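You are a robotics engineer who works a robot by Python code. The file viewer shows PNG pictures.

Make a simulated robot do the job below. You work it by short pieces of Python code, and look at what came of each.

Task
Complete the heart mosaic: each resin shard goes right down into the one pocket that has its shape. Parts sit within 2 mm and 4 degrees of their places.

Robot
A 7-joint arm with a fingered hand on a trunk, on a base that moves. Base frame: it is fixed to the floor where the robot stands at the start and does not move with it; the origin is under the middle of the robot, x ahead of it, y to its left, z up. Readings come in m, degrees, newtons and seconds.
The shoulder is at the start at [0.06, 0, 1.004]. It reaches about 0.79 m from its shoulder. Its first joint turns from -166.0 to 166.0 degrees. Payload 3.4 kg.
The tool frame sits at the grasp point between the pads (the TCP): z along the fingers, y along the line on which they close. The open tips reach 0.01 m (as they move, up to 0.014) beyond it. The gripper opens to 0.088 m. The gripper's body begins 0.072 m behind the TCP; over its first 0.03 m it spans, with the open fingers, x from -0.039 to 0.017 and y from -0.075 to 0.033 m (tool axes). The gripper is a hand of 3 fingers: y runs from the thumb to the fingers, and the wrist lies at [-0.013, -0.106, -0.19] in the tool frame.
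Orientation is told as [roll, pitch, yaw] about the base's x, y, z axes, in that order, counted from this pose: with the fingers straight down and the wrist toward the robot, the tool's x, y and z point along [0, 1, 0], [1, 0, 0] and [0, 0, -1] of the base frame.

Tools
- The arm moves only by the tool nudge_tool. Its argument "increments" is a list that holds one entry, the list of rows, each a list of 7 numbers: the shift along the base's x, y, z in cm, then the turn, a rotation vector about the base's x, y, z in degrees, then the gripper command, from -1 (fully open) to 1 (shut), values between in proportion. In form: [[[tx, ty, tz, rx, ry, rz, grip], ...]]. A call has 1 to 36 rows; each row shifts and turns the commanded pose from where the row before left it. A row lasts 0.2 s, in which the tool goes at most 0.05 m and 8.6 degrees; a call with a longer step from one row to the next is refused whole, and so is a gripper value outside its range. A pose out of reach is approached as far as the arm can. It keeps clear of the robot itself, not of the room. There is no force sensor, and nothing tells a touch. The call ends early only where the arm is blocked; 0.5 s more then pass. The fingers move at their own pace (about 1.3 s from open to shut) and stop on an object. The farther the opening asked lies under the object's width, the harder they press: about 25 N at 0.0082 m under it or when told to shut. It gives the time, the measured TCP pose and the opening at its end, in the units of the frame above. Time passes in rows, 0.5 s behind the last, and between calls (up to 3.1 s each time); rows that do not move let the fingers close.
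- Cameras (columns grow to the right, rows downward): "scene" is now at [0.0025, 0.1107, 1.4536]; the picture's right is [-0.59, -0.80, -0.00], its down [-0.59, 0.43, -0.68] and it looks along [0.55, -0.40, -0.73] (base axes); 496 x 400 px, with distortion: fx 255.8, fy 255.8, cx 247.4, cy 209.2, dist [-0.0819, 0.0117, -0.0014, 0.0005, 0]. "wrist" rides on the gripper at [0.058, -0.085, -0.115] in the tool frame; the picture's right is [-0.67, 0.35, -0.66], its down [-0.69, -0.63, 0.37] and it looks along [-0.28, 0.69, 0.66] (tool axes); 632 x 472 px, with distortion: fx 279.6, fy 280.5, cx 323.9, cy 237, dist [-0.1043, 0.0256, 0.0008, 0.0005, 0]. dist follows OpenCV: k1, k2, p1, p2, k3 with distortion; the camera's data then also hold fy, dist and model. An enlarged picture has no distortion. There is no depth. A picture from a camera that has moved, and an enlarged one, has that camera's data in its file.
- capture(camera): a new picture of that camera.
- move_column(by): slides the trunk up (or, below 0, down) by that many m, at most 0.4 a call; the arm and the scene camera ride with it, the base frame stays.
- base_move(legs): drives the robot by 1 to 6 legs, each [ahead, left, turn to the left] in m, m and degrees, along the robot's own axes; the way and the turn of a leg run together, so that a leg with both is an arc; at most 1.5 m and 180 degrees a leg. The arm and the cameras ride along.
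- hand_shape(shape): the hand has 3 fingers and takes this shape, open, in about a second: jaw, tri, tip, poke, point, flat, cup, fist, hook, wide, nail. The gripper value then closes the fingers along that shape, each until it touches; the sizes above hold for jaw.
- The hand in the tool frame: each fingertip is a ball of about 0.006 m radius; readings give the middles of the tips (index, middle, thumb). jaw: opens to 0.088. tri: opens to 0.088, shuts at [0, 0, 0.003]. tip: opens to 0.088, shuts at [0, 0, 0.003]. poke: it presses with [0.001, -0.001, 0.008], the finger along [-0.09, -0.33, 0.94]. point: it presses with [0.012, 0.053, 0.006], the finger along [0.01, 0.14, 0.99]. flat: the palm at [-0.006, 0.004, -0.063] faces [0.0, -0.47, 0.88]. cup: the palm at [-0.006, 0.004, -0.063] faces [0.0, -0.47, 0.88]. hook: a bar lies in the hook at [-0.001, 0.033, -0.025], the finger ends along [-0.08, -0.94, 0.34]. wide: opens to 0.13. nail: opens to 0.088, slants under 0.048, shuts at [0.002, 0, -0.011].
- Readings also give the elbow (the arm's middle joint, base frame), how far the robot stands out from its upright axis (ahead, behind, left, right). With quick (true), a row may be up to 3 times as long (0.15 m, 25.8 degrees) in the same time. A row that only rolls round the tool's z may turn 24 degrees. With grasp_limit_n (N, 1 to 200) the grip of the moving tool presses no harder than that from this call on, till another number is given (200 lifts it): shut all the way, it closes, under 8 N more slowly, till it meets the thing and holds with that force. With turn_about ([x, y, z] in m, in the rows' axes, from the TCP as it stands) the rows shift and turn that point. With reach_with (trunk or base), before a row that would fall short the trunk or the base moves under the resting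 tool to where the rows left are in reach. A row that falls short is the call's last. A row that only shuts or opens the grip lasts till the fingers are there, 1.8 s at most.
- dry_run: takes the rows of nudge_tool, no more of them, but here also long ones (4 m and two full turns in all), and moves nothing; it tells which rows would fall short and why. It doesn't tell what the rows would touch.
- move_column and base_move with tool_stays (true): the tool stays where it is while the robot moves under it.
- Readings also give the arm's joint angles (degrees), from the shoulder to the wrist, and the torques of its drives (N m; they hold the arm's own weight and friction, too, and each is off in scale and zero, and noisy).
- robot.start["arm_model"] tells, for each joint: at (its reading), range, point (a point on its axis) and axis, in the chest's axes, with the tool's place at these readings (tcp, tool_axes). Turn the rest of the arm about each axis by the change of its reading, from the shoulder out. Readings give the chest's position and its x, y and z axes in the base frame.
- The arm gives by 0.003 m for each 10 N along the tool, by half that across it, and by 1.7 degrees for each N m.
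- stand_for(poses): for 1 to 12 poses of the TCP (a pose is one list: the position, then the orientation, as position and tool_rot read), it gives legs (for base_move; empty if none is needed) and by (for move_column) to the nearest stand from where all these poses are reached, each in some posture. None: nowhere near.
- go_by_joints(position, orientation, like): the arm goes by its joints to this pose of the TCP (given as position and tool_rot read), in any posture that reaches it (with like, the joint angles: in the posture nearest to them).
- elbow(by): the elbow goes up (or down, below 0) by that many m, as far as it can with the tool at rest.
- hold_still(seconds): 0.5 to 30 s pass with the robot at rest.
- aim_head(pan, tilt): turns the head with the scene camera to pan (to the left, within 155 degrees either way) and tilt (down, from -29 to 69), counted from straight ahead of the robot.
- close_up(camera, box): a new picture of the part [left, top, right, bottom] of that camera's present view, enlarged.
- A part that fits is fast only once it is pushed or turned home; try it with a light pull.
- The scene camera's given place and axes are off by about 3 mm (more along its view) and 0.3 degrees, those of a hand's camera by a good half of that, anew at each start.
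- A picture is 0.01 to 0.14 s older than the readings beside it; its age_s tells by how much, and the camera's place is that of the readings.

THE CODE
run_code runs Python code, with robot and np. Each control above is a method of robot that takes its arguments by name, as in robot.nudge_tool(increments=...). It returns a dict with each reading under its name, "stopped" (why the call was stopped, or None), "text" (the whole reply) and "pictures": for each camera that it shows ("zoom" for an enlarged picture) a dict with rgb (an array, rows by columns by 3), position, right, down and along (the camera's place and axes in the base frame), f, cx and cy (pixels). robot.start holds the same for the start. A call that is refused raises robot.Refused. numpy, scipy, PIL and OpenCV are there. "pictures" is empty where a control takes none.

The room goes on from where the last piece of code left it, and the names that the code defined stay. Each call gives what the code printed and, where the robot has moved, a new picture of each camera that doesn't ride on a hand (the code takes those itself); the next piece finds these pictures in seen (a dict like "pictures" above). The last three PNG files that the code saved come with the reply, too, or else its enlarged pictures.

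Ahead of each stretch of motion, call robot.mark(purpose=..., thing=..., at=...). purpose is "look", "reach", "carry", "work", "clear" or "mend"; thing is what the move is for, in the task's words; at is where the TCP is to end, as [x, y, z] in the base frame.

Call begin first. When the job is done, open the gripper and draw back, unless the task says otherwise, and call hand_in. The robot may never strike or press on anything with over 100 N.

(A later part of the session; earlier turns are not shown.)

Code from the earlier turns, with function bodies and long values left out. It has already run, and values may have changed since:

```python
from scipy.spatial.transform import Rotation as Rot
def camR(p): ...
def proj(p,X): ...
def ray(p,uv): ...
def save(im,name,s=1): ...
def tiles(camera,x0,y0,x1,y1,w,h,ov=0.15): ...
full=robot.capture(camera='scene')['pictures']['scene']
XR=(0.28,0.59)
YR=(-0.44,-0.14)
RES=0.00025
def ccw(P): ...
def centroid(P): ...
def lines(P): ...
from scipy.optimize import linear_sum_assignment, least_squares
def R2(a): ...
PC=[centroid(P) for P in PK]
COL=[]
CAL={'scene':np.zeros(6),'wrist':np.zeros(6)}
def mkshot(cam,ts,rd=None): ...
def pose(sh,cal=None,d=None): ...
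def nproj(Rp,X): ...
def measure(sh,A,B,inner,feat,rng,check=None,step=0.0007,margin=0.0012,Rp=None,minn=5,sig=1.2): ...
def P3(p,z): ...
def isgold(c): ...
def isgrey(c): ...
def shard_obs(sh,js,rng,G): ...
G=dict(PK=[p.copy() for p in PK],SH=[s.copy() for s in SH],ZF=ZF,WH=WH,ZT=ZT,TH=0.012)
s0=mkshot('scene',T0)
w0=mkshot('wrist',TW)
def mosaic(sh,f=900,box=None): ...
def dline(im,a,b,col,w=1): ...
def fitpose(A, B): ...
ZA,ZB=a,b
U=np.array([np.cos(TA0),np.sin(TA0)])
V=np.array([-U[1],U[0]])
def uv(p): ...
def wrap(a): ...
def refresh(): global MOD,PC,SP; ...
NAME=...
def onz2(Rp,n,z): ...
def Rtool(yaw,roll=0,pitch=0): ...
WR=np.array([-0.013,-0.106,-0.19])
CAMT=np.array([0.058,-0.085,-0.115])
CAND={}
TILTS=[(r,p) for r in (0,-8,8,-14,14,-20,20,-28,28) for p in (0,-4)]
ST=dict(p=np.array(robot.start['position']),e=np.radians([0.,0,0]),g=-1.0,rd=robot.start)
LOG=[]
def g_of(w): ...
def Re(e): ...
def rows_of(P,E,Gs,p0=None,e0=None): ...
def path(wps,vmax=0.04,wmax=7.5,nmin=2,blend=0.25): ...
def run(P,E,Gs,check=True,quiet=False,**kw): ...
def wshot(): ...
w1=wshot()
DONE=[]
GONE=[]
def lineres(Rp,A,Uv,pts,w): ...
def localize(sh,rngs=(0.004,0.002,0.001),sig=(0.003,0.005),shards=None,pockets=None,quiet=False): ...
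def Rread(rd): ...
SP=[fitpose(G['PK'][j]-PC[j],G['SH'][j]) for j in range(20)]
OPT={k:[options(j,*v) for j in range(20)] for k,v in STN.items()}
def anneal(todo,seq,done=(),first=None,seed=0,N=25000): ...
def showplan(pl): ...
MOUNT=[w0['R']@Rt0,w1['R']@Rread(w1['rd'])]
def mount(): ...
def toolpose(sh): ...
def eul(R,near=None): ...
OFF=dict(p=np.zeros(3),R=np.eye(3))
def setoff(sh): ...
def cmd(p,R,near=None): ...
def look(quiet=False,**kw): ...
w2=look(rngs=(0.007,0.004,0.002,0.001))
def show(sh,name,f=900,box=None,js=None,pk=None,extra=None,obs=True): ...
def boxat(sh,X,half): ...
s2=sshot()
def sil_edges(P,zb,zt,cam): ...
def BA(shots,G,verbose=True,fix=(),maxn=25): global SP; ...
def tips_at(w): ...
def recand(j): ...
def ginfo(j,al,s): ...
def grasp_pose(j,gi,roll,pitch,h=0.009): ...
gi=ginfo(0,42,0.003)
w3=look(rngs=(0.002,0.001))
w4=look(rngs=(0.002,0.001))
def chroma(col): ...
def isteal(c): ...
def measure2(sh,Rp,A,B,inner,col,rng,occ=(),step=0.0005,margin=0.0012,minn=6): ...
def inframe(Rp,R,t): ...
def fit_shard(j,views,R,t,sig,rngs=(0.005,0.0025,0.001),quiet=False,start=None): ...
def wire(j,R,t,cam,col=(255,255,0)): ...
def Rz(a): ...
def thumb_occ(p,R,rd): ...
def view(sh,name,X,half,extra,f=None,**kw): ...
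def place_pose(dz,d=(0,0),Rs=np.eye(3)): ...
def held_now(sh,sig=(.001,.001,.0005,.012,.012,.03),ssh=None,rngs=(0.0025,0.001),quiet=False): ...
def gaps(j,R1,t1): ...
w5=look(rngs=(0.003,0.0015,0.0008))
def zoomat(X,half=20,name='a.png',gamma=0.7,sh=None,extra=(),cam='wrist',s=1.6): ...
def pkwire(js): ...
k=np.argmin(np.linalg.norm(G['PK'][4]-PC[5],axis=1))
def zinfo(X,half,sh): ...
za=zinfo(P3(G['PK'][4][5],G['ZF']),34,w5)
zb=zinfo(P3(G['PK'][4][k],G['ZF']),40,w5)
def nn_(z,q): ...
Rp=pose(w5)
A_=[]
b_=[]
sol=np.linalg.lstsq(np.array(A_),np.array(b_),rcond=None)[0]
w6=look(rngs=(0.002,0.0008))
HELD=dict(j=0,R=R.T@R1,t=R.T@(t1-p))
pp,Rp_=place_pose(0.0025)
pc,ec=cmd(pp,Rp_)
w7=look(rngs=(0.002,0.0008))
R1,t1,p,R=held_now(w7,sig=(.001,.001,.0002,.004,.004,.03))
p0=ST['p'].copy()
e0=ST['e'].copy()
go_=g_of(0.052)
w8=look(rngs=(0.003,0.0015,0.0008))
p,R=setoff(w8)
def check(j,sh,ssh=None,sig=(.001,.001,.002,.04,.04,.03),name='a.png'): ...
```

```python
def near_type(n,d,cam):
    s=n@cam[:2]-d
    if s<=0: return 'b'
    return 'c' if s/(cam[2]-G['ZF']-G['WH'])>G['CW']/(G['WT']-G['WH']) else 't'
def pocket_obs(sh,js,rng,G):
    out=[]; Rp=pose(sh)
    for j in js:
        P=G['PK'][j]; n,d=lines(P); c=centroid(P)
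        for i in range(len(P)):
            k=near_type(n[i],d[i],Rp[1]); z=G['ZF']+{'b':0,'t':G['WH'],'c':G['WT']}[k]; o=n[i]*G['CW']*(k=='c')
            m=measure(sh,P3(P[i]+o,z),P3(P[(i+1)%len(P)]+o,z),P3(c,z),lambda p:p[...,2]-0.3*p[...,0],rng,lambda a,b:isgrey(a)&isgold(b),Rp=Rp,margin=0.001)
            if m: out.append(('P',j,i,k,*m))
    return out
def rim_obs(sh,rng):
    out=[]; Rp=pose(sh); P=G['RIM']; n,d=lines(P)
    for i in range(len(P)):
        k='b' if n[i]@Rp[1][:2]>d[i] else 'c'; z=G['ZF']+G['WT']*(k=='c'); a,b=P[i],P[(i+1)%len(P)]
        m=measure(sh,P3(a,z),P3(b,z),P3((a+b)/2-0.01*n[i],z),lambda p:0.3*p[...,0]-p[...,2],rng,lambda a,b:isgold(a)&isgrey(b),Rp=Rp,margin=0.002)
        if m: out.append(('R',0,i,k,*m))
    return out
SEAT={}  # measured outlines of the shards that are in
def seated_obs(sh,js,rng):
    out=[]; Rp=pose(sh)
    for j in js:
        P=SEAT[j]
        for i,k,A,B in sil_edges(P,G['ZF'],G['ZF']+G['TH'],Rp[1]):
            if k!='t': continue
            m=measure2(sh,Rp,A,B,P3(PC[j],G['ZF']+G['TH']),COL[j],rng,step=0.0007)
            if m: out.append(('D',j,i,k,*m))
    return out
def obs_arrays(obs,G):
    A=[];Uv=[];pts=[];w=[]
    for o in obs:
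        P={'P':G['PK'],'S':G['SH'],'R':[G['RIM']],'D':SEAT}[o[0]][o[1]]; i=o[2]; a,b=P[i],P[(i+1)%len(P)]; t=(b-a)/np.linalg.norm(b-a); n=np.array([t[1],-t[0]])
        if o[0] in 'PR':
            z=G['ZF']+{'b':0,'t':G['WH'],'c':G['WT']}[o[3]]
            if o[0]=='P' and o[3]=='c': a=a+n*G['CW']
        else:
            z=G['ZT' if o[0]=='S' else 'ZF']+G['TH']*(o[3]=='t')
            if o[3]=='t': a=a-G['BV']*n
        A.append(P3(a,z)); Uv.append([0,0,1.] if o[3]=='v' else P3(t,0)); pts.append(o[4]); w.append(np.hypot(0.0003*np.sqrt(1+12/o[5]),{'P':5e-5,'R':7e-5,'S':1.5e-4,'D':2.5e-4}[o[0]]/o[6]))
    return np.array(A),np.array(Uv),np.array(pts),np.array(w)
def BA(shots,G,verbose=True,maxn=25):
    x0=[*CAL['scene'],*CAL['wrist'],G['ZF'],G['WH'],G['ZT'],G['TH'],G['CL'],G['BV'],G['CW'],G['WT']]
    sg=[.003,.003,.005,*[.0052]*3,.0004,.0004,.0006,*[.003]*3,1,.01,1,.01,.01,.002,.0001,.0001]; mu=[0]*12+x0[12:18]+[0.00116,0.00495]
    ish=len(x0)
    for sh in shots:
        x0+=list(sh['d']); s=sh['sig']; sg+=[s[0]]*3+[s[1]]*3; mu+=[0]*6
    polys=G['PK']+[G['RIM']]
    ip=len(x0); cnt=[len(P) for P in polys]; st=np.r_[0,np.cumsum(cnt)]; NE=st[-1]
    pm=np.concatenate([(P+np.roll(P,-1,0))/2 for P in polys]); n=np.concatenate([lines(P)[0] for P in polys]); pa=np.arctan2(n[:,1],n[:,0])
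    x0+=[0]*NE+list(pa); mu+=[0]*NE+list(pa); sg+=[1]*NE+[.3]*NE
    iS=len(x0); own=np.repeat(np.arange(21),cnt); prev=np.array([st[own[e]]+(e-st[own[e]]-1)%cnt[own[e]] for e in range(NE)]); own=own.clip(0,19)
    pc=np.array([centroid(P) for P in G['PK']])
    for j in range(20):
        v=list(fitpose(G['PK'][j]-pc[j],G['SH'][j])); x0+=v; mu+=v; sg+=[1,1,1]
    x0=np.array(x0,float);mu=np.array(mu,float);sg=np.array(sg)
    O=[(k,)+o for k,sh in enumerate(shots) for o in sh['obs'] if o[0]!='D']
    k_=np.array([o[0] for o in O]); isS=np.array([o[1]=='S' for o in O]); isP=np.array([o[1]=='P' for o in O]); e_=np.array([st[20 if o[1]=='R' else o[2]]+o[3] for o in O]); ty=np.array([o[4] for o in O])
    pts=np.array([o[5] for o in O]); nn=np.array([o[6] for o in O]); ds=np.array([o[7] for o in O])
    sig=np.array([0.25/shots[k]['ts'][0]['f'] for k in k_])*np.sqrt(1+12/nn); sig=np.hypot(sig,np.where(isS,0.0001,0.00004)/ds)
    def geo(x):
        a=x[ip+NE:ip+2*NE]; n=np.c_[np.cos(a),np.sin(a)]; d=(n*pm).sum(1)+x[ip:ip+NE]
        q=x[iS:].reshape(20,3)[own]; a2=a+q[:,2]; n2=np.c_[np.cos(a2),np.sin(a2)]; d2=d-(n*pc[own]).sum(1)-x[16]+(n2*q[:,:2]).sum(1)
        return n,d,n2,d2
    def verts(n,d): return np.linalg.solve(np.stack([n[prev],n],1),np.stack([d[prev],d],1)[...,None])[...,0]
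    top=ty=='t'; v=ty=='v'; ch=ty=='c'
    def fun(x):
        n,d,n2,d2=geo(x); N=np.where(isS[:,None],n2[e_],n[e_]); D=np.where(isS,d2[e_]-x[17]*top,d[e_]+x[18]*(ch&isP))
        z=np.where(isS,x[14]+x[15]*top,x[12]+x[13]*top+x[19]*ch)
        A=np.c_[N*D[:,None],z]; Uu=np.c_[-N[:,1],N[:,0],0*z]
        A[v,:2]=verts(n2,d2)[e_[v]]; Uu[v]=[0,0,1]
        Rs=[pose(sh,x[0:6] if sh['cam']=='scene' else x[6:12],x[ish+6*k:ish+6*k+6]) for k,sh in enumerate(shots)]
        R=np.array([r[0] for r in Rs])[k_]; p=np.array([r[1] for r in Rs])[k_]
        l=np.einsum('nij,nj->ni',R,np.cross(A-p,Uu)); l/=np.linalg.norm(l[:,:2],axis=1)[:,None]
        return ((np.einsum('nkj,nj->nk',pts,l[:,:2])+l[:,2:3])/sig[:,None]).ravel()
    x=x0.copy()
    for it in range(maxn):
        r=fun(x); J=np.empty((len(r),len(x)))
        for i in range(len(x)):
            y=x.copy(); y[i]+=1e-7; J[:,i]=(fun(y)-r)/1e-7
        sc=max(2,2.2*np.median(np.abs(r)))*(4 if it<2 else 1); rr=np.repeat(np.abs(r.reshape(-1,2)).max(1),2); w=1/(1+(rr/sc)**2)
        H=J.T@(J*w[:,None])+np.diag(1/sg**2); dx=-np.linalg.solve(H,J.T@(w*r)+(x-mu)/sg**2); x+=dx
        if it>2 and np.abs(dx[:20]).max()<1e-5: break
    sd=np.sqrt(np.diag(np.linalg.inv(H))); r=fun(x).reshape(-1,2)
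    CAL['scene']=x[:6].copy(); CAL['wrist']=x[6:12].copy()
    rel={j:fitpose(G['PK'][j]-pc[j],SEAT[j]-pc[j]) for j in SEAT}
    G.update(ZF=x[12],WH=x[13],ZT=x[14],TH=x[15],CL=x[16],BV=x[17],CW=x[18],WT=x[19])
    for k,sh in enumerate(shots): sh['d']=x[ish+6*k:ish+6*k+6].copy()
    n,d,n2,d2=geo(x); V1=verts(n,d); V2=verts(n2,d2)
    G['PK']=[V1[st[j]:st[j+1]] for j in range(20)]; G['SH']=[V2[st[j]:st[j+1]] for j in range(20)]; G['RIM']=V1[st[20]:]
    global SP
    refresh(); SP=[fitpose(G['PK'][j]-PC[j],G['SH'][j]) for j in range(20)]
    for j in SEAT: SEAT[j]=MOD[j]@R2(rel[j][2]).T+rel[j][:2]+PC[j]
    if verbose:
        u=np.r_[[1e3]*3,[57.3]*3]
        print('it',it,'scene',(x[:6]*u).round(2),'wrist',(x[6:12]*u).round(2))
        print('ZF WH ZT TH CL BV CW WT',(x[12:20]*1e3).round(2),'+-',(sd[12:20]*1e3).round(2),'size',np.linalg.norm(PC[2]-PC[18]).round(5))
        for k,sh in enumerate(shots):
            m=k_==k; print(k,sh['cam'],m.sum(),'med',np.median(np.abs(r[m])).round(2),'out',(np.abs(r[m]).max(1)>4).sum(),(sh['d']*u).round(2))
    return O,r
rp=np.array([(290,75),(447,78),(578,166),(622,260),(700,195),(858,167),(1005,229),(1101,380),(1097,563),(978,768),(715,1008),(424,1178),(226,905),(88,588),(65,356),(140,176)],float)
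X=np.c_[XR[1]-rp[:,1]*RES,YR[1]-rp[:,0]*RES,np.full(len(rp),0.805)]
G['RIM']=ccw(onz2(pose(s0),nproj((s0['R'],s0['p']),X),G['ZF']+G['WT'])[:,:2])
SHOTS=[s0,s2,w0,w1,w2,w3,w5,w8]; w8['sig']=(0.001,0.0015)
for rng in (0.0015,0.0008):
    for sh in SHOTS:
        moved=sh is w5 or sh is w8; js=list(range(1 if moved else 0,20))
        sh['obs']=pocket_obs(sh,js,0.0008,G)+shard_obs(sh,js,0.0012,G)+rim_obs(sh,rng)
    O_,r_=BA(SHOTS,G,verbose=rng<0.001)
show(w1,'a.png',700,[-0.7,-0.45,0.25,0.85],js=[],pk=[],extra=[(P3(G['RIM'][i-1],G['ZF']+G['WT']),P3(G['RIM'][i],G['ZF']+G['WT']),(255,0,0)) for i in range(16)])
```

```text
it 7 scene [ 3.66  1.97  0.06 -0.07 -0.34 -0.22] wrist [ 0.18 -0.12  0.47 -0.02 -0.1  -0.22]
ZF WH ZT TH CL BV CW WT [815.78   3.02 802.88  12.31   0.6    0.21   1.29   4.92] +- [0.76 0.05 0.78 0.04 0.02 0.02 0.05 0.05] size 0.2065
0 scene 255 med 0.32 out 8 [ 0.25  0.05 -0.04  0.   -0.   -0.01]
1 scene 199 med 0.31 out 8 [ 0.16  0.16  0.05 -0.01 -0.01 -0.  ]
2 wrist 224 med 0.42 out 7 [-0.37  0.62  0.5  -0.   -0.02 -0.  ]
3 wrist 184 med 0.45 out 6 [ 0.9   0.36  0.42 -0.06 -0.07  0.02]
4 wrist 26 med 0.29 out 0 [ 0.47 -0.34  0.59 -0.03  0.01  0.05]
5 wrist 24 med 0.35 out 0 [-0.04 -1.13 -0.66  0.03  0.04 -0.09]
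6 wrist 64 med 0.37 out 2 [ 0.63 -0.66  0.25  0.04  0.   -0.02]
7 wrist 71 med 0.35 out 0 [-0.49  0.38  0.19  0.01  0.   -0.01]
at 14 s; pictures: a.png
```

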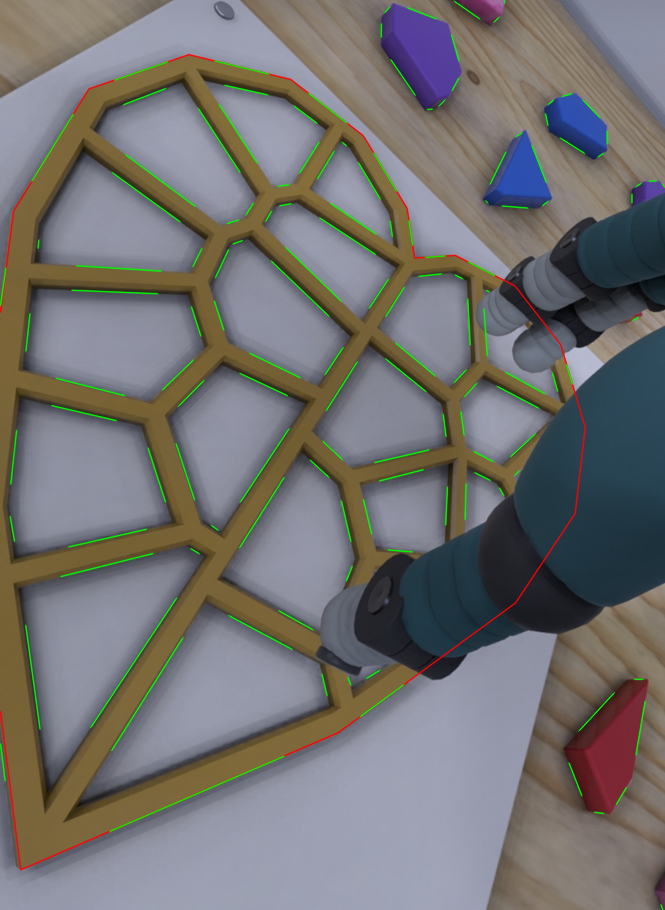

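```python
def fullpose(sh,pic,px,z):
    v=ray(pic,px)@camR(pic).T; return onz2(pose(sh),v[:,:2]/v[:,2:],z)
print('table corners uv',uv(fullpose(s0,full,np.array([[690,325],[908,533],[300,430],[362,762]])/2.4,G['ZT'])).round(3).tolist())
print('trunk corners',[fullpose(s0,ZB,np.array([[665,432],[228,770]])/2.5,z).round(3).tolist() for z in (0.835,0.85)])
for j in range(20): recand(j)
def kin(p,Rt,sh):
    w=p+Rt@WR; d=w-sh; D=np.linalg.norm(d,axis=-1)
    c=np.where((D>0.566)|(D<0.25),np.inf,0)+np.clip(D-0.55,0,None)*200+np.clip(0.28-D,0,None)*100
    for off,rad in ((WR,0.07),(CAMT,0.045),(np.array([0,0.04,-0.03]),0.03),(np.array([-0.013,-0.06,-0.13]),0.055)):
        q=uv(p+Rt@off); c=c+np.where((q[...,1]-rad<-0.538)|(q[...,0]+rad>0.90),np.inf,0)
    rel=np.abs(wrap(np.arctan2(Rt[...,1,1],Rt[...,0,1])-np.arctan2(p[...,1]-sh[1],p[...,0]-sh[0])))
    return c+(np.degrees(rel)/80)**3
def options(j,su,sv):
    K=CAND[j]; sh=np.r_[su*U+sv*V,1.004]; out={}
    pp=np.c_[K['c']@R2(SP[j][2]).T+SP[j][:2],np.full(len(K['al']),0.815)]; pl=np.c_[K['c']+PC[j],np.full(len(K['al']),0.83)]
    base=(K['a']/10)**2*1.5+(K['s']*1e3/6)**2+np.clip(0.005-K['e'],0,None)*1500
    for r,p in TILTS:
        c=base+kin(pp,Rtool(K['al']+SP[j][2],np.radians(r),np.radians(p)),sh)+kin(pl,Rtool(K['al'],np.radians(r),np.radians(p)),sh)+(abs(r)/10)**2*1.2+abs(p)*0.5
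        for i in np.where(np.isfinite(c))[0]:
            k=(tuple(np.where(K['Bt'][i])[0].tolist()),tuple(np.where(K['Bf'][i])[0].tolist()))
            if k not in out or c[i]<out[k][0]: out[k]=(round(float(c[i]),1),int(i),r,p)
    return out
def evalorder(order,stn,done=(),det=False):
    placed=set(done); tot=0; out=[]
    for j,s in zip(order,stn):
        b=(200,None)
        for (bt,bf),v in OPT[s][j].items():
            nv=(len(placed.intersection(bt))>0)+(len(placed.intersection(bf))>0); c=v[0]+(0,10,12)[nv]
            if c<b[0]: b=(c,(bt,bf),v,nv)
        tot+=b[0]; placed.add(j); out.append((j,s)+b)
    return out if det else tot
STN={'A':(0.059,0.012),'B1':(0.15,-0.10),'B15':(0.15,-0.15),'B18':(0.15,-0.18),'B2':(0.15,-0.21)}
OPT={k:[options(j,*v) for j in range(20)] for k,v in STN.items()}
for k in STN: print(k,[(j,min([v[0] for v in OPT[k][j].values()],default=None)) for j in range(20)])
todo=[j for j in range(20) if j not in DONE]
for seq in (('A','B18'),('A','B2'),('A','B2','B1'),('A','B1','B2')):
    pls=sorted((anneal(todo,seq,DONE,seed=s,N=20000) for s in range(4)),key=lambda p:p[0]); print(seq,[round(p[0]) for p in pls]); showplan(pls[0])
```

```text
table corners uv [[0.885, -0.532], [0.285, -0.528], [0.881, 0.222], [0.289, 0.23]]
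trunk corners [[[0.17, -0.098, 0.835], [0.17, 0.183, 0.835]], [[0.166, -0.093, 0.85], [0.166, 0.182, 0.85]]]
A [(0, 3.1), (1, 5.9), (2, None), (3, None), (4, 2.5), (5, 4.1), (6, None), (7, 6.3), (8, None), (9, None), (10, 2.4), (11, None), (12, None), (13, None), (14, None), (15, 1.9), (16, 4.3), (17, 11.5), (18, 19.0), (19, 9.6)]
B1 [(0, 2.5), (1, 5.2), (2, 6.1), (3, 4.6), (4, 2.1), (5, 5.8), (6, 2.9), (7, 5.1), (8, 6.0), (9, None), (10, 4.7), (11, 7.8), (12, 10.3), (13, None), (14, 5.2), (15, 3.9), (16, 13.5), (17, 4.9), (18, 12.0), (19, 10.7)]
B15 [(0, 2.4), (1, 5.3), (2, 5.4), (3, 4.3), (4, 2.0), (5, 5.0), (6, 0.4), (7, 4.5), (8, 6.3), (9, None), (10, 9.3), (11, 6.9), (12, 9.7), (13, 20.1), (14, 6.7), (15, 3.0), (16, 9.6), (17, 5.3), (18, 12.4), (19, 11.4)]
B18 [(0, 2.3), (1, 5.4), (2, 5.5), (3, 4.2), (4, 1.9), (5, 5.5), (6, 0.4), (7, 4.1), (8, 6.4), (9, None), (10, 9.5), (11, 6.4), (12, 9.4), (13, 15.6), (14, 8.0), (15, 2.5), (16, 7.9), (17, 5.4), (18, 12.2), (19, 13.1)]
B2 [(0, 2.2), (1, 6.2), (2, 5.6), (3, 4.0), (4, 1.9), (5, 6.1), (6, 0.5), (7, 3.7), (8, 6.7), (9, 20.3), (10, 10.4), (11, 6.0), (12, 9.1), (13, 14.0), (14, 10.4), (15, 2.2), (16, 6.0), (17, 6.7), (18, 12.6), (19, 14.3)]
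('A', 'B18') [354, 354, 354, 354]
total 354.5
1 A cost 5.9 ((5,), ()) viol 0 i85 place -18 pick -44 s0 a18 w28 roll 8 pitch 0
5 A cost 4.1 ((4,), (3,)) viol 0 i228 place -99 pick -84 s-4 a5 w52 roll -8 pitch 0
16 A cost 4.3 ((18,), (11,)) viol 0 i19 place 20 pick -25 s2 a12 w36 roll -8 pitch 0
7 B18 cost 4.1 ((), (6,)) viol 0 i44 place 54 pick 42 s6 a6 w24 roll 0 pitch 0
14 B18 cost 8.0 ((15,), (11,)) viol 0 i31 place 68 pick 35 s0 a8 w33 roll -8 pitch -4
11 B18 cost 6.4 ((8,), ()) viol 0 i133 place 122 pick -73 s-2 a10 w49 roll 8 pitch 0
6 B18 cost 0.4 ((12,), (2,)) viol 0 i2 place 0 pick -20 s2 a4 w36 roll 0 pitch 0
4 B18 cost 1.9 ((8,), ()) viol 0 i8 place 59 pick -44 s2 a7 w54 roll 0 pitch 0
18 B18 cost 13.7 ((19,), ()) viol 0 i34 place 102 pick -75 s8 a24 w25 roll 0 pitch 0
8 B18 cost 6.4 ((9,), (10,)) viol 0 i165 place -99 pick 16 s0 a12 w53 roll -14 pitch 0
9 B18 none
10 B18 cost 9.5 ((13,), (3,)) viol 0 i13 place 11 pick 85 s-2 a22 w40 roll 8 pitch 0
12 B18 cost 9.4 ((), (13,)) viol 0 i20 place 81 pick -65 s0 a21 w36 roll 0 pitch 0
19 B18 cost 13.2 ((15,), ()) viol 0 i82 place -167 pick -116 s0 a20 w34 roll 0 pitch 0
15 B18 cost 12.5 ((17,), (14,)) viol 1 i67 place 77 pick 90 s0 a5 w37 roll 0 pitch 0
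17 B18 cost 5.4 ((), (13,)) viol 0 i37 place 29 pick 32 s-4 a14 w23 roll 8 pitch 0
2 B18 cost 5.5 ((3,), ()) viol 0 i181 place -72 pick 17 s-6 a13 w45 roll -8 pitch 0
3 B18 cost 16.2 ((6,), (5,)) viol 2 i48 place 72 pick -64 s6 a8 w44 roll 0 pitch 0
13 B18 cost 27.6 ((17,), (10,)) viol 2 i60 place 27 pick -92 s-4 a11 w30 roll 28 pitch 0
('A', 'B2') [182, 182, 182, 182]
total 181.9
10 A cost 2.4 ((15,), (3,)) viol 0 i179 place -14 pick 58 s6 a4 w48 roll 0 pitch 0
16 A cost 4.3 ((18,), (11,)) viol 0 i19 place 20 pick -25 s2 a12 w36 roll -8 pitch 0
1 A cost 5.9 ((5,), ()) viol 0 i85 place -18 pick -44 s0 a18 w28 roll 8 pitch 0
5 A cost 4.1 ((4,), (3,)) viol 0 i228 place -99 pick -84 s-4 a5 w52 roll -8 pitch 0
9 B2 cost 20.3 ((11,), (4,)) viol 0 i20 place 9 pick 4 s4 a22 w36 roll -28 pitch 0
14 B2 cost 10.4 ((15,), (11,)) viol 0 i41 place 75 pick 41 s-2 a2 w32 roll -14 pitch -4
4 B2 cost 1.9 ((8,), ()) viol 0 i8 place 59 pick -44 s2 a7 w54 roll 0 pitch 0
7 B2 cost 3.7 ((), (6,)) viol 0 i44 place 54 pick 42 s6 a6 w24 roll 0 pitch 0
6 B2 cost 0.5 ((12,), (2,)) viol 0 i2 place 0 pick -20 s2 a4 w36 roll 0 pitch 0
18 B2 cost 13.8 ((19,), ()) viol 0 i34 place 102 pick -75 s8 a24 w25 roll 0 pitch 0
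2 B2 cost 5.6 ((3,), ()) viol 0 i181 place -72 pick 17 s-6 a13 w45 roll -8 pitch 0
12 B2 cost 9.1 ((), (13,)) viol 0 i20 place 81 pick -65 s0 a21 w36 roll 0 pitch 0
19 B2 cost 14.3 ((15,), ()) viol 0 i82 place -167 pick -116 s0 a20 w34 roll 0 pitch 0
11 B2 cost 6.0 ((8,), ()) viol 0 i133 place 122 pick -73 s-2 a10 w49 roll 8 pitch 0
3 B2 cost 16.0 ((6,), (5,)) viol 2 i48 place 72 pick -64 s6 a8 w44 roll 0 pitch 0
15 B2 cost 12.2 ((17,), (14,)) viol 1 i76 place 81 pick 93 s0 a3 w37 roll 0 pitch 0
17 B2 cost 6.7 ((), (13,)) viol 0 i37 place 29 pick 32 s-4 a14 w23 roll 8 pitch 0
8 B2 cost 18.7 ((9,), (10,)) viol 2 i165 place -99 pick 16 s0 a12 w53 roll -14 pitch 0
13 B2 cost 26.0 ((17,), (10,)) viol 2 i60 place 27 pick -92 s-4 a11 w30 roll 28 pitch 0
('A', 'B2', 'B1') [170, 170, 170, 172]
total 169.8
1 A cost 5.9 ((5,), ()) viol 0 i85 place -18 pick -44 s0 a18 w28 roll 8 pitch 0
16 A cost 4.3 ((18,), (11,)) viol 0 i19 place 20 pick -25 s2 a12 w36 roll -8 pitch 0
5 A cost 4.1 ((4,), (3,)) viol 0 i228 place -99 pick -84 s-4 a5 w52 roll -8 pitch 0
7 B2 cost 3.7 ((), (6,)) viol 0 i44 place 54 pick 42 s6 a6 w24 roll 0 pitch 0
6 B2 cost 0.5 ((12,), (2,)) viol 0 i2 place 0 pick -20 s2 a4 w36 roll 0 pitch 0
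9 B2 cost 20.3 ((11,), (4,)) viol 0 i20 place 9 pick 4 s4 a22 w36 roll -28 pitch 0
2 B2 cost 5.6 ((3,), ()) viol 0 i181 place -72 pick 17 s-6 a13 w45 roll -8 pitch 0
12 B2 cost 9.1 ((), (13,)) viol 0 i20 place 81 pick -65 s0 a21 w36 roll 0 pitch 0
18 B2 cost 13.8 ((19,), ()) viol 0 i34 place 102 pick -75 s8 a24 w25 roll 0 pitch 0
13 B2 cost 14.0 ((17,), (10,)) viol 0 i60 place 27 pick -92 s-4 a11 w30 roll 28 pitch 0
4 B2 cost 1.9 ((8,), ()) viol 0 i8 place 59 pick -44 s2 a7 w54 roll 0 pitch 0
17 B1 cost 9.5 ((15,), ()) viol 0 i159 place -117 pick -114 s-6 a21 w25 roll 0 pitch 0
14 B1 cost 5.2 ((15,), (11,)) viol 0 i31 place 68 pick 35 s0 a8 w33 roll -14 pitch 0
11 B1 cost 7.8 ((8,), ()) viol 0 i133 place 122 pick -73 s-2 a10 w49 roll 8 pitch 0
8 B1 cost 16.0 ((9,), (10,)) viol 1 i165 place -99 pick 16 s0 a12 w53 roll -14 pitch 0
19 B1 cost 10.9 ((15,), ()) viol 0 i82 place -167 pick -116 s0 a20 w34 roll 0 pitch 0
10 B1 cost 4.7 ((15,), (3,)) viol 0 i179 place -14 pick 58 s6 a4 w48 roll 8 pitch 0
3 B1 cost 16.6 ((6,), (5,)) viol 2 i48 place 72 pick -64 s6 a8 w44 roll 0 pitch 0
15 B1 cost 15.9 ((17,), (14,)) viol 2 i67 place 77 pick 90 s0 a5 w37 roll 0 pitch 0
('A', 'B1', 'B2') [175, 175, 175, 176]
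total 174.7
16 A cost 4.3 ((18,), (11,)) viol 0 i19 place 20 pick -25 s2 a12 w36 roll -8 pitch 0
1 A cost 5.9 ((5,), ()) viol 0 i85 place -18 pick -44 s0 a18 w28 roll 8 pitch 0
5 A cost 4.1 ((4,), (3,)) viol 0 i228 place -99 pick -84 s-4 a5 w52 roll -8 pitch 0
10 A cost 2.4 ((15,), (3,)) viol 0 i179 place -14 pick 58 s6 a4 w48 roll 0 pitch 0
18 B1 cost 15.3 ((19,), ()) viol 0 i34 place 102 pick -75 s8 a24 w25 roll 0 pitch 0
14 B1 cost 5.2 ((15,), (11,)) viol 0 i31 place 68 pick 35 s0 a8 w33 roll -14 pitch 0
19 B1 cost 10.9 ((15,), ()) viol 0 i82 place -167 pick -116 s0 a20 w34 roll 0 pitch 0
15 B1 cost 13.9 ((17,), (14,)) viol 1 i67 place 77 pick 90 s0 a5 w37 roll 0 pitch 0
17 B1 cost 4.9 ((), (13,)) viol 0 i30 place 27 pick 29 s-2 a15 w24 roll 0 pitch 0
9 B2 cost 20.3 ((11,), (4,)) viol 0 i20 place 9 pick 4 s4 a22 w36 roll -28 pitch 0
7 B2 cost 3.7 ((), (6,)) viol 0 i44 place 54 pick 42 s6 a6 w24 roll 0 pitch 0
6 B2 cost 0.5 ((12,), (2,)) viol 0 i2 place 0 pick -20 s2 a4 w36 roll 0 pitch 0
11 B2 cost 6.0 ((8,), ()) viol 0 i133 place 122 pick -73 s-2 a10 w49 roll 8 pitch 0
2 B2 cost 5.6 ((3,), ()) viol 0 i181 place -72 pick 17 s-6 a13 w45 roll -8 pitch 0
3 B2 cost 16.0 ((6,), (5,)) viol 2 i48 place 72 pick -64 s6 a8 w44 roll 0 pitch 0
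12 B2 cost 9.1 ((), (13,)) viol 0 i20 place 81 pick -65 s0 a21 w36 roll 0 pitch 0
4 B2 cost 1.9 ((8,), ()) viol 0 i8 place 59 pick -44 s2 a7 w54 roll 0 pitch 0
13 B2 cost 26.0 ((17,), (10,)) viol 2 i60 place 27 pick -92 s-4 a11 w30 roll 28 pitch 0
8 B2 cost 18.7 ((9,), (10,)) viol 2 i165 place -99 pick 16 s0 a12 w53 roll -14 pitch 0
at 14 s; pictures: none, as the robot has not moved
```

```python
print('grasp centre in tool',((HELD['R']@P3(gi['c'],0.009)+HELD['t'])*1e3).round(2))
localize(w8,(0.0008,),sig=(0.003,0.003))
def localize(sh,rngs=(0.004,0.002,0.001),sig=(0.003,0.005),shards=None,pockets=None,quiet=False,d0=None):
    pk=[j for j in range(20) if j not in DONE] if pockets is None else pockets
    sd=[j for j in range(20) if j not in DONE and j not in GONE] if shards is None else shards
    d0=np.zeros(6) if d0 is None else d0
    for rng in rngs:
        sh['obs']=pocket_obs(sh,pk,rng,G)+shard_obs(sh,sd,rng*1.5,G)+rim_obs(sh,rng)+seated_obs(sh,[j for j in SEAT if j in DONE],max(rng,0.0012))
        if len(sh['obs'])<3: print('few edges'); return
        ar=obs_arrays(sh['obs'],G); f=lambda d:lineres(pose(sh,None,d),*ar)
        for fs in ((30,8,2.5) if rng>0.0018 else (5,2.5)):
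            for _ in range(3):
                w=1/np.sqrt(1+(np.repeat(np.abs(f(sh['d'])).reshape(-1,2).max(1),2)/fs)**2)
                o=least_squares(lambda d:np.r_[f(d)*w,(d-d0)/np.repeat(sig,3)],sh['d'],x_scale=1e-3); sh['d']=o.x
    r=np.abs(f(sh['d'])).reshape(-1,2).max(1); sh['sd']=np.sqrt(np.diag(np.linalg.inv(o.jac.T@o.jac)))
    Rp=pose(sh); R1,p1=pose(sh,None,np.zeros(6))
    if not quiet: print('loc: edges',{k:sum(o[0]==k for o in sh['obs']) for k in 'PRSD'},'med',np.median(r).round(2),'out',(r>4).sum(),'dp',((Rp[1]-p1)*1e3).round(1),'drot',np.degrees(Rot.from_matrix(Rp[0].T@R1).as_rotvec()).round(2),'sd',(sh['sd'][:3]*1e3).round(2))
WORLD=dict(R=np.eye(3),t=np.zeros(3))   # model frame = R * reading + t
def to_model(p,R): return WORLD['R']@p+WORLD['t'],WORLD['R']@R
def setoff(sh,quiet=False):
    p,R=toolpose(sh); pm,Rm=to_model(ST['p'],Re(ST['e'])); OFF['p']=p-pm; OFF['R']=R@Rm.T
    if not quiet: print('tool seen',p.round(4),np.degrees(eul(R)).round(2),'off mm',(OFF['p']*1e3).round(2),'deg',np.degrees(Rot.from_matrix(OFF['R']).as_rotvec()).round(2))
    return p,R
def cmd(p,R,near=None): return WORLD['R'].T@(np.asarray(p)-OFF['p']-WORLD['t']),eul(WORLD['R'].T@OFF['R'].T@R,near)
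def prior_d(sh):
    Rc=sh['R']@WORLD['R'].T; pc=WORLD['R']@sh['p']+WORLD['t']
    return np.r_[sh['R']@(pc-sh['p']),Rot.from_matrix(Rc@sh['R'].T).as_rotvec()]
LOOKS=[]
def look(rngs=(0.003,0.0015,0.0008),sig=(0.0015,0.002),**kw):
    sh=wshot(); MOUNT.append(sh['R']@Rread(ST['rd'])); sh['d']=prior_d(sh)
    localize(sh,rngs,sig=sig,d0=sh['d'].copy(),**kw); sh['sig']=(0.001,0.0015); sh['cmd']=(ST['p'].copy(),ST['e'].copy()); sh['log']=len(LOG)-1; LOOKS.append(sh); return sh
def sshot(rngs=(0.002,0.001),sig=(0.002,0.002),quiet=True):
    fp=robot.capture(camera='scene')['pictures']['scene']
    X=np.array([P3(p,G['ZF']) for p in list(G['RIM'])+[SP[j][:2] for j in range(20) if j not in GONE]]); q=proj(fp,(X-WORLD['t'])@WORLD['R'])
    b=np.r_[np.maximum(q.min(0)-14,0),np.minimum(q.max(0)+14,[495,399])]
    sh=mkshot('scene',tiles('scene',*b,82,66)); sh['d']=prior_d(sh); localize(sh,rngs,sig=sig,d0=sh['d'].copy(),quiet=quiet); sh['sig']=(0.001,0.001); return sh
def grasp_pose(j,gi,roll,pitch,h=0.0092):
    R=Rtool(gi['al']+SP[j][2],np.radians(roll),np.radians(pitch)); T=(tips_at(gi['w'])+[0,-0.0018,0])@R.T
    c=R2(SP[j][2])@gi['c']+SP[j][:2]; mid=(T[2]+(9*T[0]+5*T[1])/14)/2
    hz=T[:,2]-np.array([0,0,0.001]); z=G['ZT']+max(h-(hz.max()+hz.min())/2,0.007-hz.min())
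    return np.array([*(c-mid[:2]),z]),R
def slow_end(P,E,Gs,pc,steps=(0.0045,0.0015,0.0)):
    return np.r_[P,[pc+[0,0,s] for s in steps]],np.r_[E,[E[-1]]*len(steps)],np.r_[Gs,[Gs[-1]]*len(steps)]
def yaw_near(p):
    ch=np.array(ST['rd']['chest position']); sh=ch+0.06*np.array(ST['rd']['chest axes'][0]); return np.arctan2(p[1]-sh[1],p[0]-sh[0])
JOB={}
def reach(j,al,s,roll=0,pitch=0,h=0.0092,zt=0.875,extra_open=0.014,near=None,via=(),pre=None,hover=0.022,dry=False):
    gi=ginfo(j,al,s); print('grasp',j,'w %.1f'%(gi['w']*1e3),gi['angs'],gi['e'],'skew %.1f'%(gi['skew']*1e3))
    pg,Rg=grasp_pose(j,gi,roll,pitch,h); JOB.update(j=j,gi=gi,roll=roll,pitch=pitch,h=h)
    OFF['p']=OFFD['p'].copy(); OFF['R']=np.eye(3)
    pc,ec=cmd(pg+[0,0,hover],Rg,yaw_near(pg) if near is None else near); g=g_of(gi['w']+extra_open+abs(gi['skew']))
    p0=ST['p'].copy(); dirv=(pc-p0)*[1,1,0]; L=np.linalg.norm(dirv); dirv/=L
    w=[] if p0[2]>zt-0.025 else [(P3(p0,0.852),ST['e'],ST['g'])]
    w+=[(P3(p0+dirv*min(0.03,L/4),zt),ST['e']+(ec-ST['e'])*0.15,ST['g'])]+[(np.array(p),np.array(e),g) for p,e in via]+[(P3(pc-dirv*min(0.02,L/4),max(zt-0.01,pc[2]+0.02)),ec,g),(pc+[0,0,0.009],ec,g)]
    P,E,Gs=slow_end(*path(w),pc); print('yaw %.0f -> %.0f'%(np.degrees(ST['e'][0]),np.degrees(ec[0])))
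    if dry: print(robot.dry_run(increments=[rows_of(P,E,Gs)])['text']); return
    robot.mark(purpose='reach',thing=NAME[j]+' shard',at=cmd(pg,Rg)[0].round(4).tolist())
    run(P,E,Gs,quiet=True); sh=look(); setoff(sh); JOB['hover']=sh; print('q',ST['rd']['joint angles'],'trunk',ST['rd']['trunk travel left (down, up)'])
    p,R=toolpose(sh); R1,t1,inf=fit_shard(j,[(sh,pose(sh),thumb_occ(p,R,sh['rd']))],Rz(SP[j][2]),P3(SP[j][:2],G['ZT']),[.002,.002,.0001,.001,.001,.05],(0.002,0.001))
    return sh
def grip(force=8,name='a.png'):
    j=JOB['j']; pg,Rg=grasp_pose(j,JOB['gi'],JOB['roll'],JOB['pitch'],JOB['h']); pc,ec=cmd(pg,Rg); p0=ST['p'].copy(); g=ST['g']
    P=[P3(pc,pc[2]+f*(p0[2]-pc[2])) for f in (0.62,0.27,0.07,0,0)]
    run(P,[ec]*5,[g]*4+[1],grasp_limit_n=force,quiet=True); GONE.append(j)
    sh=look(); p,R=setoff(sh); JOB['grip']=sh; T=p+np.array(ST['rd']['fingertips'])@R.T
    print('w',ST['rd']['grip_width'],'miss mm',((p-pg)*1e3).round(1),'tip heights',((T[:,2]-G['ZT'])*1e3).round(1),ST['rd']['fingertips'])
    refit(name)
def refit(name='a.png',rngs=(0.006,0.003,0.001),start=None,sig=(.005,.005,.0001,.003,.003,.15)):
    j=JOB['j']; sh=JOB['grip']; p,R=toolpose(sh)
    R1,t1,inf=fit_shard(j,[(sh,pose(sh),thumb_occ(p,R,sh['rd']))],Rz(SP[j][2]),P3(SP[j][:2],G['ZT']),sig,rngs,start=start)
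    HELD.update(j=j,R=R.T@R1,t=R.T@(t1-p)); print('grasp centre in tool',((HELD['R']@P3(JOB['gi']['c'],0.009)+HELD['t'])*1e3).round(1))
    view(sh,name,p,0.04,wire(j,R1,t1,pose(sh)[1]),f=1150)
def carry(dz=0.0095,zt=0.868,near=None,via=(),name='b.png',dry=False):
    j=HELD['j']; OFF['p']=OFFD['p'].copy(); OFF['R']=np.eye(3)
    pp,Rp_=place_pose(dz); pc,ec=cmd(pp,Rp_,yaw_near(pp) if near is None else near); p0=ST['p'].copy(); dirv=(pc-p0)*[1,1,0]; L=np.linalg.norm(dirv); dirv/=L
    w=[(P3(p0,0.845),ST['e'],1),(P3(p0+dirv*0.025,zt),ST['e']+(ec-ST['e'])*0.1,1)]+[(np.array(p),np.array(e),1) for p,e in via]+[(P3(pc-dirv*0.008,zt),ec,1),(pc+[0,0,0.009],ec,1)]
    P,E,Gs=slow_end(*path(w,vmax=0.035),pc); print('yaw %.0f -> %.0f'%(np.degrees(ST['e'][0]),np.degrees(ec[0])))
    if dry: print(robot.dry_run(increments=[rows_of(P,E,Gs)])['text']); return
    robot.mark(purpose='carry',thing=NAME[j]+' shard',at=cmd(*place_pose(0.003))[0].round(4).tolist())
    run(P,E,Gs,quiet=True); print('w',ST['rd']['grip_width'],'q',ST['rd']['joint angles']); return see_held(name)
def see_held(name='b.png',sig=(.0015,.0015,.0002,.005,.005,.04),upd=True):
    sh=look(); setoff(sh); R1,t1,p,R=held_now(sh,sig=sig); JOB['last']=sh; JOB['pose']=(R1,t1)
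    if upd: HELD.update(R=R.T@R1,t=R.T@(t1-p))
    T=p+np.array(ST['rd']['fingertips'])@R.T; print('tips over floor',((T[:,2]-G['ZF'])*1e3).round(1))
    if name: view(sh,name,p,0.045,wire(HELD['j'],R1,t1,pose(sh)[1]),f=1150)
    return sh
def lower(dz=0.003,name='c.png',bias=(0,0,0)):
    pp,Rp_=place_pose(dz); pc,ec=cmd(pp+np.array(bias),Rp_); p0=ST['p'].copy()
    run([P3(pc,pc[2]+f*(p0[2]-pc[2])) for f in (0.6,0.2,0)],[ec]*3,[1]*3,quiet=True); return see_held(name,upd=False)
def release(op=0.011,rise=0.025,name='a.png'):
    j=HELD['j']; robot.mark(purpose='clear',thing=NAME[j]+' shard',at=(ST['p']+[0,0,rise]).round(4).tolist())
    p0=ST['p'].copy(); e0=ST['e'].copy(); g=g_of(ST['rd']['grip_width']+op)
    run([p0,p0+[0,0,0.004],p0+[0,0,0.6*rise],p0+[0,0,rise]],[e0]*4,[g]*4,quiet=True); DONE.append(j)
    sh=look(); setoff(sh); JOB['after']=sh; return seat(j,sh,name=name)
def seat(j,sh,ssh=None,name='a.png'):
    p,R=toolpose(sh) if sh['cam']=='wrist' else (None,None)
    vs=[(sh,pose(sh),thumb_occ(p,R,sh['rd']) if p is not None else [])]+([(ssh,pose(ssh),[])] if ssh else [])
    R1,t1,inf=fit_shard(j,vs,np.eye(3),P3(PC[j],G['ZF']),(.0006,.0006,.002,.05,.05,.015),(0.003,0.0015,0.0008),tops=True)
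    print('seated?',j,'gaps',gaps(j,R1,t1).round(2),'corner heights',(((np.c_[MOD[j],np.zeros(len(MOD[j]))]@R1.T+t1)[:,2]-G['ZF'])*1e3).round(1))
    R2_,t2,inf=fit_shard(j,vs,np.eye(3),P3(PC[j],G['ZF']),(.0006,.0006,.00003,.001,.001,.015),(0.002,0.0008),tops=True,quiet=True)
    if inf: print(' flat fit',(inf['x'][:2]*1e3).round(2),np.degrees(inf['x'][5]).round(2),'res',inf['r'].round(1),'gaps',gaps(j,R2_,t2).round(2))
    SEAT[j]=(np.c_[MOD[j],np.zeros(len(MOD[j]))]@R2_.T+t2)[:,:2]
    if name: view(sh,name,P3(PC[j],G['ZF']+0.008),0.04,wire(j,np.eye(3),P3(PC[j],G['ZF']),pose(sh)[1]),f=1300 if sh['cam']=='wrist' else 6000)
def fit_shard(j,views,R,t,sig,rngs=(0.005,0.0025,0.001),quiet=False,start=None,tops=False):
    x=np.zeros(6) if start is None else np.array(start,float); sig=np.array(sig); P=MOD[j]; cen=np.array([0,0,G['TH']/2])
    def po(x): R1=R@Rot.from_rotvec(x[3:]).as_matrix(); return R1,t+R@x[:3]
    for rng in rngs:
        R1,t1=po(x); D=[]
        for sh,Rp,occ in views:
            Rl=inframe(Rp,R1,t1); ob=[]; oc=[((C-t1)@R1,rad) for C,rad in occ]
            for i,k,A,B in sil_edges(P,0.0035 if tops else 0,G['TH'],Rl[1]):
                if tops and k=='b': continue
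                m=measure2(sh,Rl,A,B,cen,COL[j],rng,oc,margin=0.0012 if k!='v' else 0.0016)
                if m: ob.append((A,(B-A)/np.linalg.norm(B-A),m[0],np.hypot(0.3/sh['ts'][0]['f']*np.sqrt(1+20/m[1]),0.0001/m[2]),(i,k)))
            sh['hobs']=ob
            if ob: D.append((Rp,[np.array([o[k] for o in ob]) for k in range(4)]))
        if not D: print('no shard edges'); return R,t,None
        def fun(x):
            R1,t1=po(x); return np.concatenate([lineres(inframe(Rp,R1,t1),*ar) for Rp,ar in D])
        for fs in ((30,6,2) if rng>0.002 else (4,2)):
            for _ in range(4):
                w=1/np.sqrt(1+(np.repeat(np.abs(fun(x)).reshape(-1,2).max(1),2)/fs)**2)
                o=least_squares(lambda x:np.r_[fun(x)*w,x/sig],x,x_scale=1e-3); x=o.x
    r=np.abs(fun(x)).reshape(-1,2).max(1); sd=np.sqrt(np.diag(np.linalg.inv(o.jac.T@o.jac))); u=np.r_[[1e3]*3,[57.3]*3]
    if not quiet: print('shard fit',[' '.join('%d%s'%ob[4] for ob in v[0]['hobs']) for v in views],'res',r.round(1),'d',(x*u).round(2),'+-',(sd*u).round(2))
    return po(x)+(dict(x=x,sd=sd,r=r),)
OFFD=dict(p=np.array([0.0008,0.0012,0.0009]))
seat(0,w8,name=None)
sh=reach(1,342,0.0,roll=8)
s_=sshot(quiet=False); seat(0,w8,s_,name=None); view(s_,'b.png',P3(PC[0],G['ZF']),0.04,wire(0,np.eye(3),P3(PC[0],G['ZF']),pose(s_)[1]),f=6000)
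view(sh,'a.png',toolpose(sh)[0]-[0,0,0.02],0.05,[],f=1100)
```

```text
grasp centre in tool [-0.77 -3.2   2.95]
loc: edges 64 med 0.46 out 0 dp [-0.23 -0.16 -0.57] drot [-0.    0.01 -0.02]
shard fit ['2t 3t 4v'] res [0.5 0.6 0.1] d [ 0.15  0.37  1.   -0.15  0.35  0.12] +- [0.52 0.19 0.62 1.24 1.91 0.78]
seated? 0 gaps [0.96 0.95 0.42 0.25 0.48] corner heights [1.2 1.2 0.9 0.9 0.9]
 flat fit [0.97 0.62] 0.34 res [0.3 0.3 0. ] gaps [ 1.63  1.19 -0.46 -0.61  0.93]
grasp 1 w 28.3 [ 18. -17. -17.] [11.4 10.6  9.2] skew 4.2
yaw 40 -> -44
loc: edges {'P': 0, 'R': 2, 'S': 17, 'D': 0} med 0.95 out 1 dp [-1.1 -2.4  0.4] drot [ 0.04 -0.   -0.  ] sd [0.22 0.15 0.18]
tool seen [ 0.7022 -0.0638  0.8383] [-43.6    8.    -0.12] off mm [ 0.66 -3.13  1.56] deg [-0.08 -0.08  0.45]
q [-24.4, 73.3, -63.3, 54.2, 51.2, 42.6, 28.0] trunk [-0.477, 0.113]
shard fit ['0b 1t 2t 3t 4b 4v'] res [0.3 0.4 1.2 1.  0.3 0.5] d [ 0.07  0.18 -0.   -0.    0.    0.09] +- [0.08 0.07 0.1  0.06 0.06 0.23]
loc: edges {'P': 94, 'R': 16, 'S': 128, 'D': 3} med 0.29 out 1 dp [-0.2 -0.4  0. ] drot [ 0.01  0.   -0.  ] sd [0.24 0.24 0.16]
shard fit ['2t 3t 4v', '1t 1v 2t 3t 4v'] res [0.6 0.5 0.1 0.1 0.6 0.2 0.4 0.7] d [ 0.28  0.42  0.87 -0.4   0.4  -0.05] +- [0.2  0.09 0.25 0.71 1.02 0.42]
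seated? 0 gaps [1.11 1.02 0.33 0.11 0.6 ] corner heights [1.1 1.1 0.9 0.7 0.6]
 flat fit [0.94 0.46] 0.55 res [0.2 1.1 0.7 2.3 1.5 0.3 0.5 0.6] gaps [ 1.44  0.96 -0.51 -0.53  0.88]
at 18 s; pictures: scene, b.png, a.png
```

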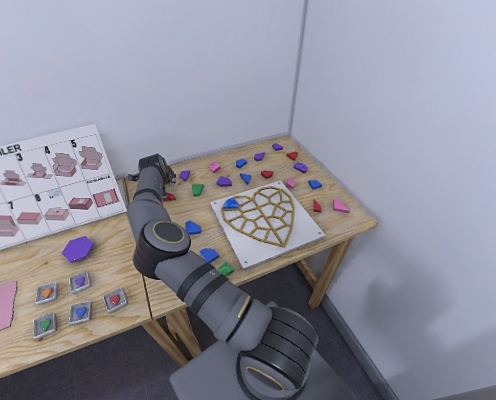

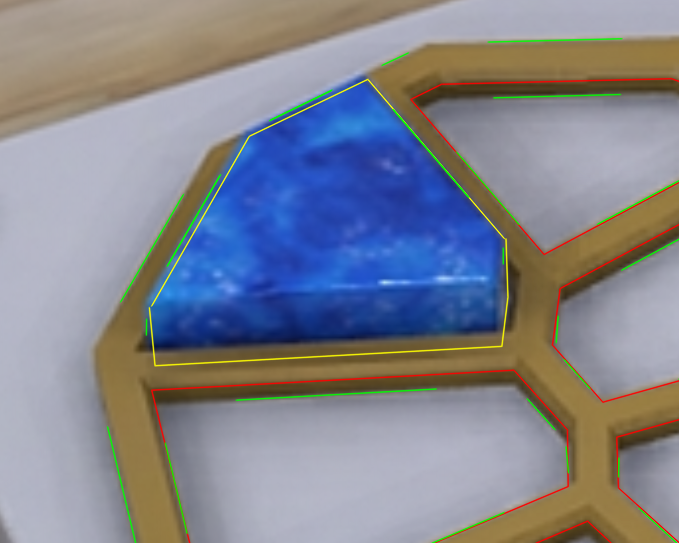

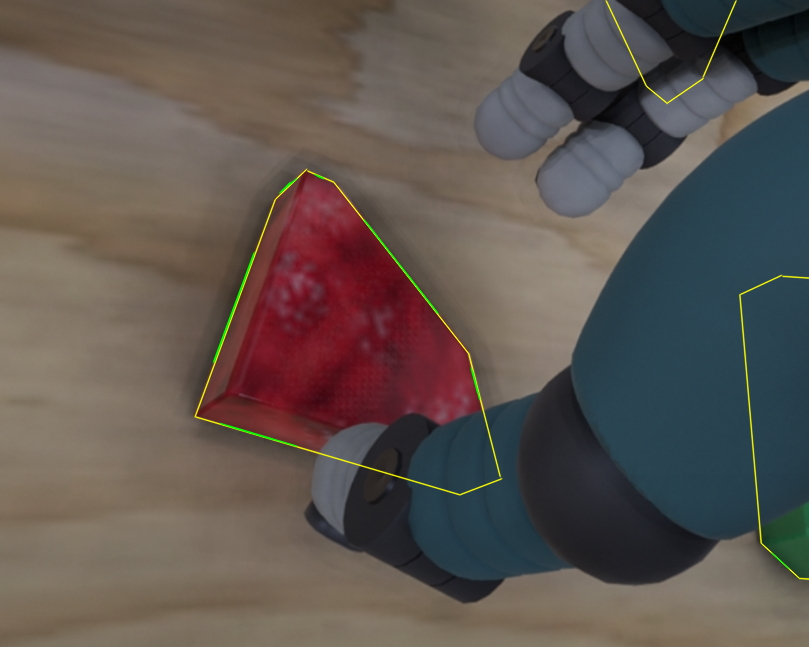

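```python
grip()
```

```text
loc: edges {'P': 0, 'R': 0, 'S': 8, 'D': 0} med 0.79 out 0 dp [-0.5 -1.6  0.9] drot [ 0.02 -0.05 -0.03] sd [0.41 0.48 0.24]
tool seen [ 0.703  -0.0581  0.8153] [-44.17   7.85   0.29] off mm [ 1.28 -1.78  1.29] deg [0.01 0.23 0.33]
w 0.024 miss mm [ 0.6  1.4 -0.3] tip heights [8.9 7.4 9.4] [[0.004, 0.0173, 0.004], [-0.009, 0.0141, 0.0038], [0.0004, -0.0223, 0.0033]]
shard fit ['0b 2t 3t 4b 4v'] res [0.5 1.1 1.3 1.  0.4] d [-2.91  2.26 -0.01 -0.05  0.02  0.22] +- [0.1  0.09 0.1  0.17 0.17 0.28]
grasp centre in tool [-0.3 -5.1  3.5]
at 21 s; pictures: scene, a.png
```

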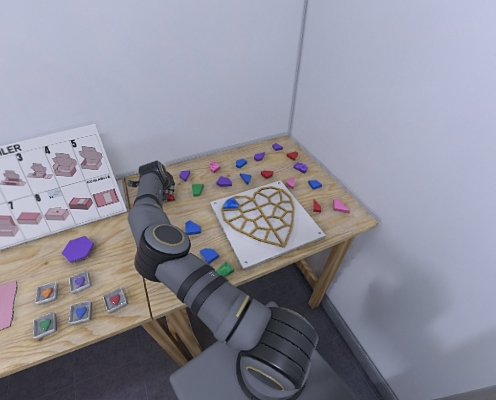

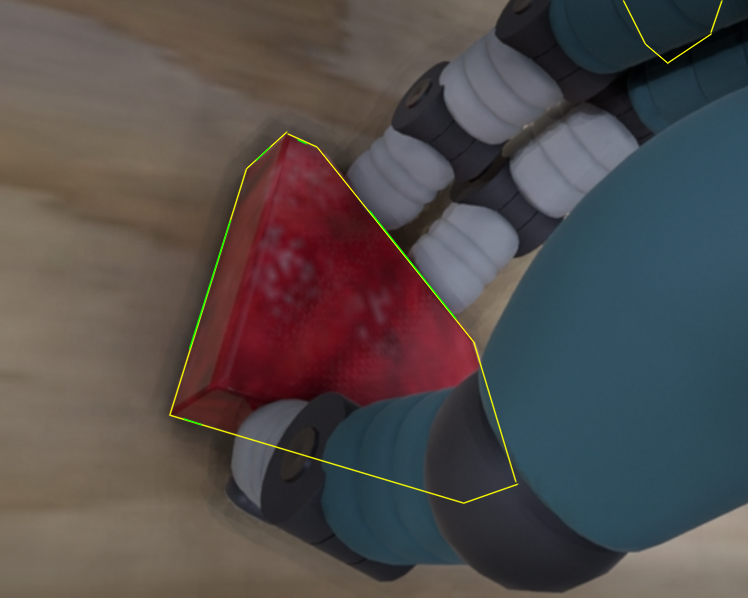

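```python
sh=carry()
```

```text
yaw -44 -> -18
w 0.022 q [9.2, 40.9, -36.1, 94.2, 76.1, 37.4, -69.2]
loc: edges {'P': 32, 'R': 7, 'S': 39, 'D': 3} med 0.65 out 8 dp [-0.5 -1.7 -0.6] drot [ 0.07  0.04 -0.06] sd [0.05 0.03 0.02]
tool seen [ 0.5231 -0.2616  0.8383] [-18.26   7.96   0.32] off mm [ 0.01 -1.32  1.49] deg [0.07 0.01 0.08]
shard fit ['0b 2t 3t 4b 4v'] res [6.7 1.2 1.4 1.8 1.5] d [ 0.23 -0.7  -0.13 -0.11  0.2   2.75] +- [0.17 0.17 0.19 0.28 0.28 0.49]
shard to pocket mm [-0.56 -3.2   9.95] deg [-0.05  0.21  2.82] gaps [-0.84 -3.2  -1.38  1.67  2.8 ]
tips over floor [19.  17.5 20.6]
at 24 s; pictures: scene, b.png
```

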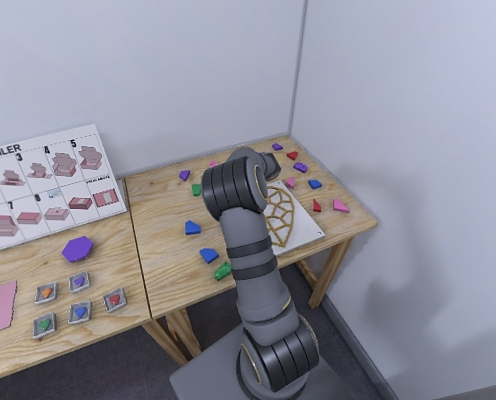

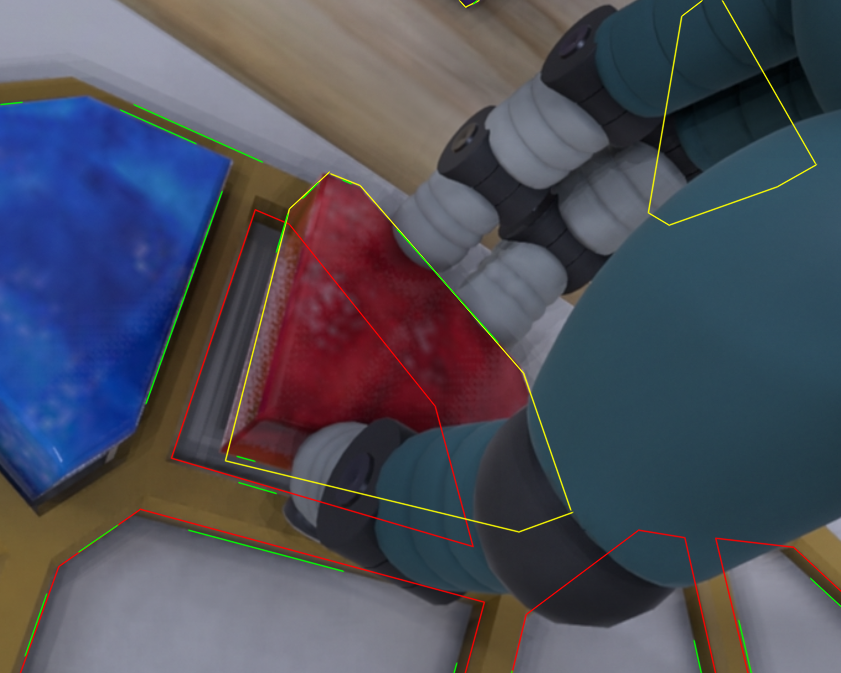

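```python
def toolbox(sh,half=0.028,c=(0,-0.004,0.004)):
    p,R=toolpose(sh); return boxat(sh,p+R@np.array(c),half)
def raw(sh,name,half=0.028,f=2200,extra=(),gamma=0.7):
    im,tp=mosaic(sh,f,toolbox(sh,half)); im=((im/255.)**gamma*255).astype(np.uint8); Rp=pose(sh)
    for A,B,c in extra: dline(im,*tp(nproj(Rp,np.array([A,B]))),c)
    save(im,name)
raw(JOB['grip'],'a.png'); print(ST['rd']['fingertips'])
p,R=toolpose(sh); R1,t1,inf=fit_shard(1,[(sh,pose(sh),thumb_occ(p,R,sh['rd']))],R@HELD['R'],p+R@HELD['t'],(.002,.002,.002,.1,.1,.1),(0.003,0.002,0.001))
raw(sh,'b.png',extra=wire(1,R1,t1,pose(sh)[1]))
zoomat(p+R@np.array([0,-0.004,0.004]),48,'c.png',sh=sh,s=1.8)
```

```text
[[0.004, 0.0173, 0.004], [-0.009, 0.0141, 0.0038], [0.0002, -0.0214, 0.0021]]
shard fit ['0b 1t 2t 3t 4v'] res [0.1 0.6 1.  0.3 0.1] d [ 1.11 -0.89 -1.86  0.05  2.44 -0.51] +- [0.77 0.57 1.04 2.86 2.42 1.28]
at 24 s; pictures: a.png, b.png, c.png
```

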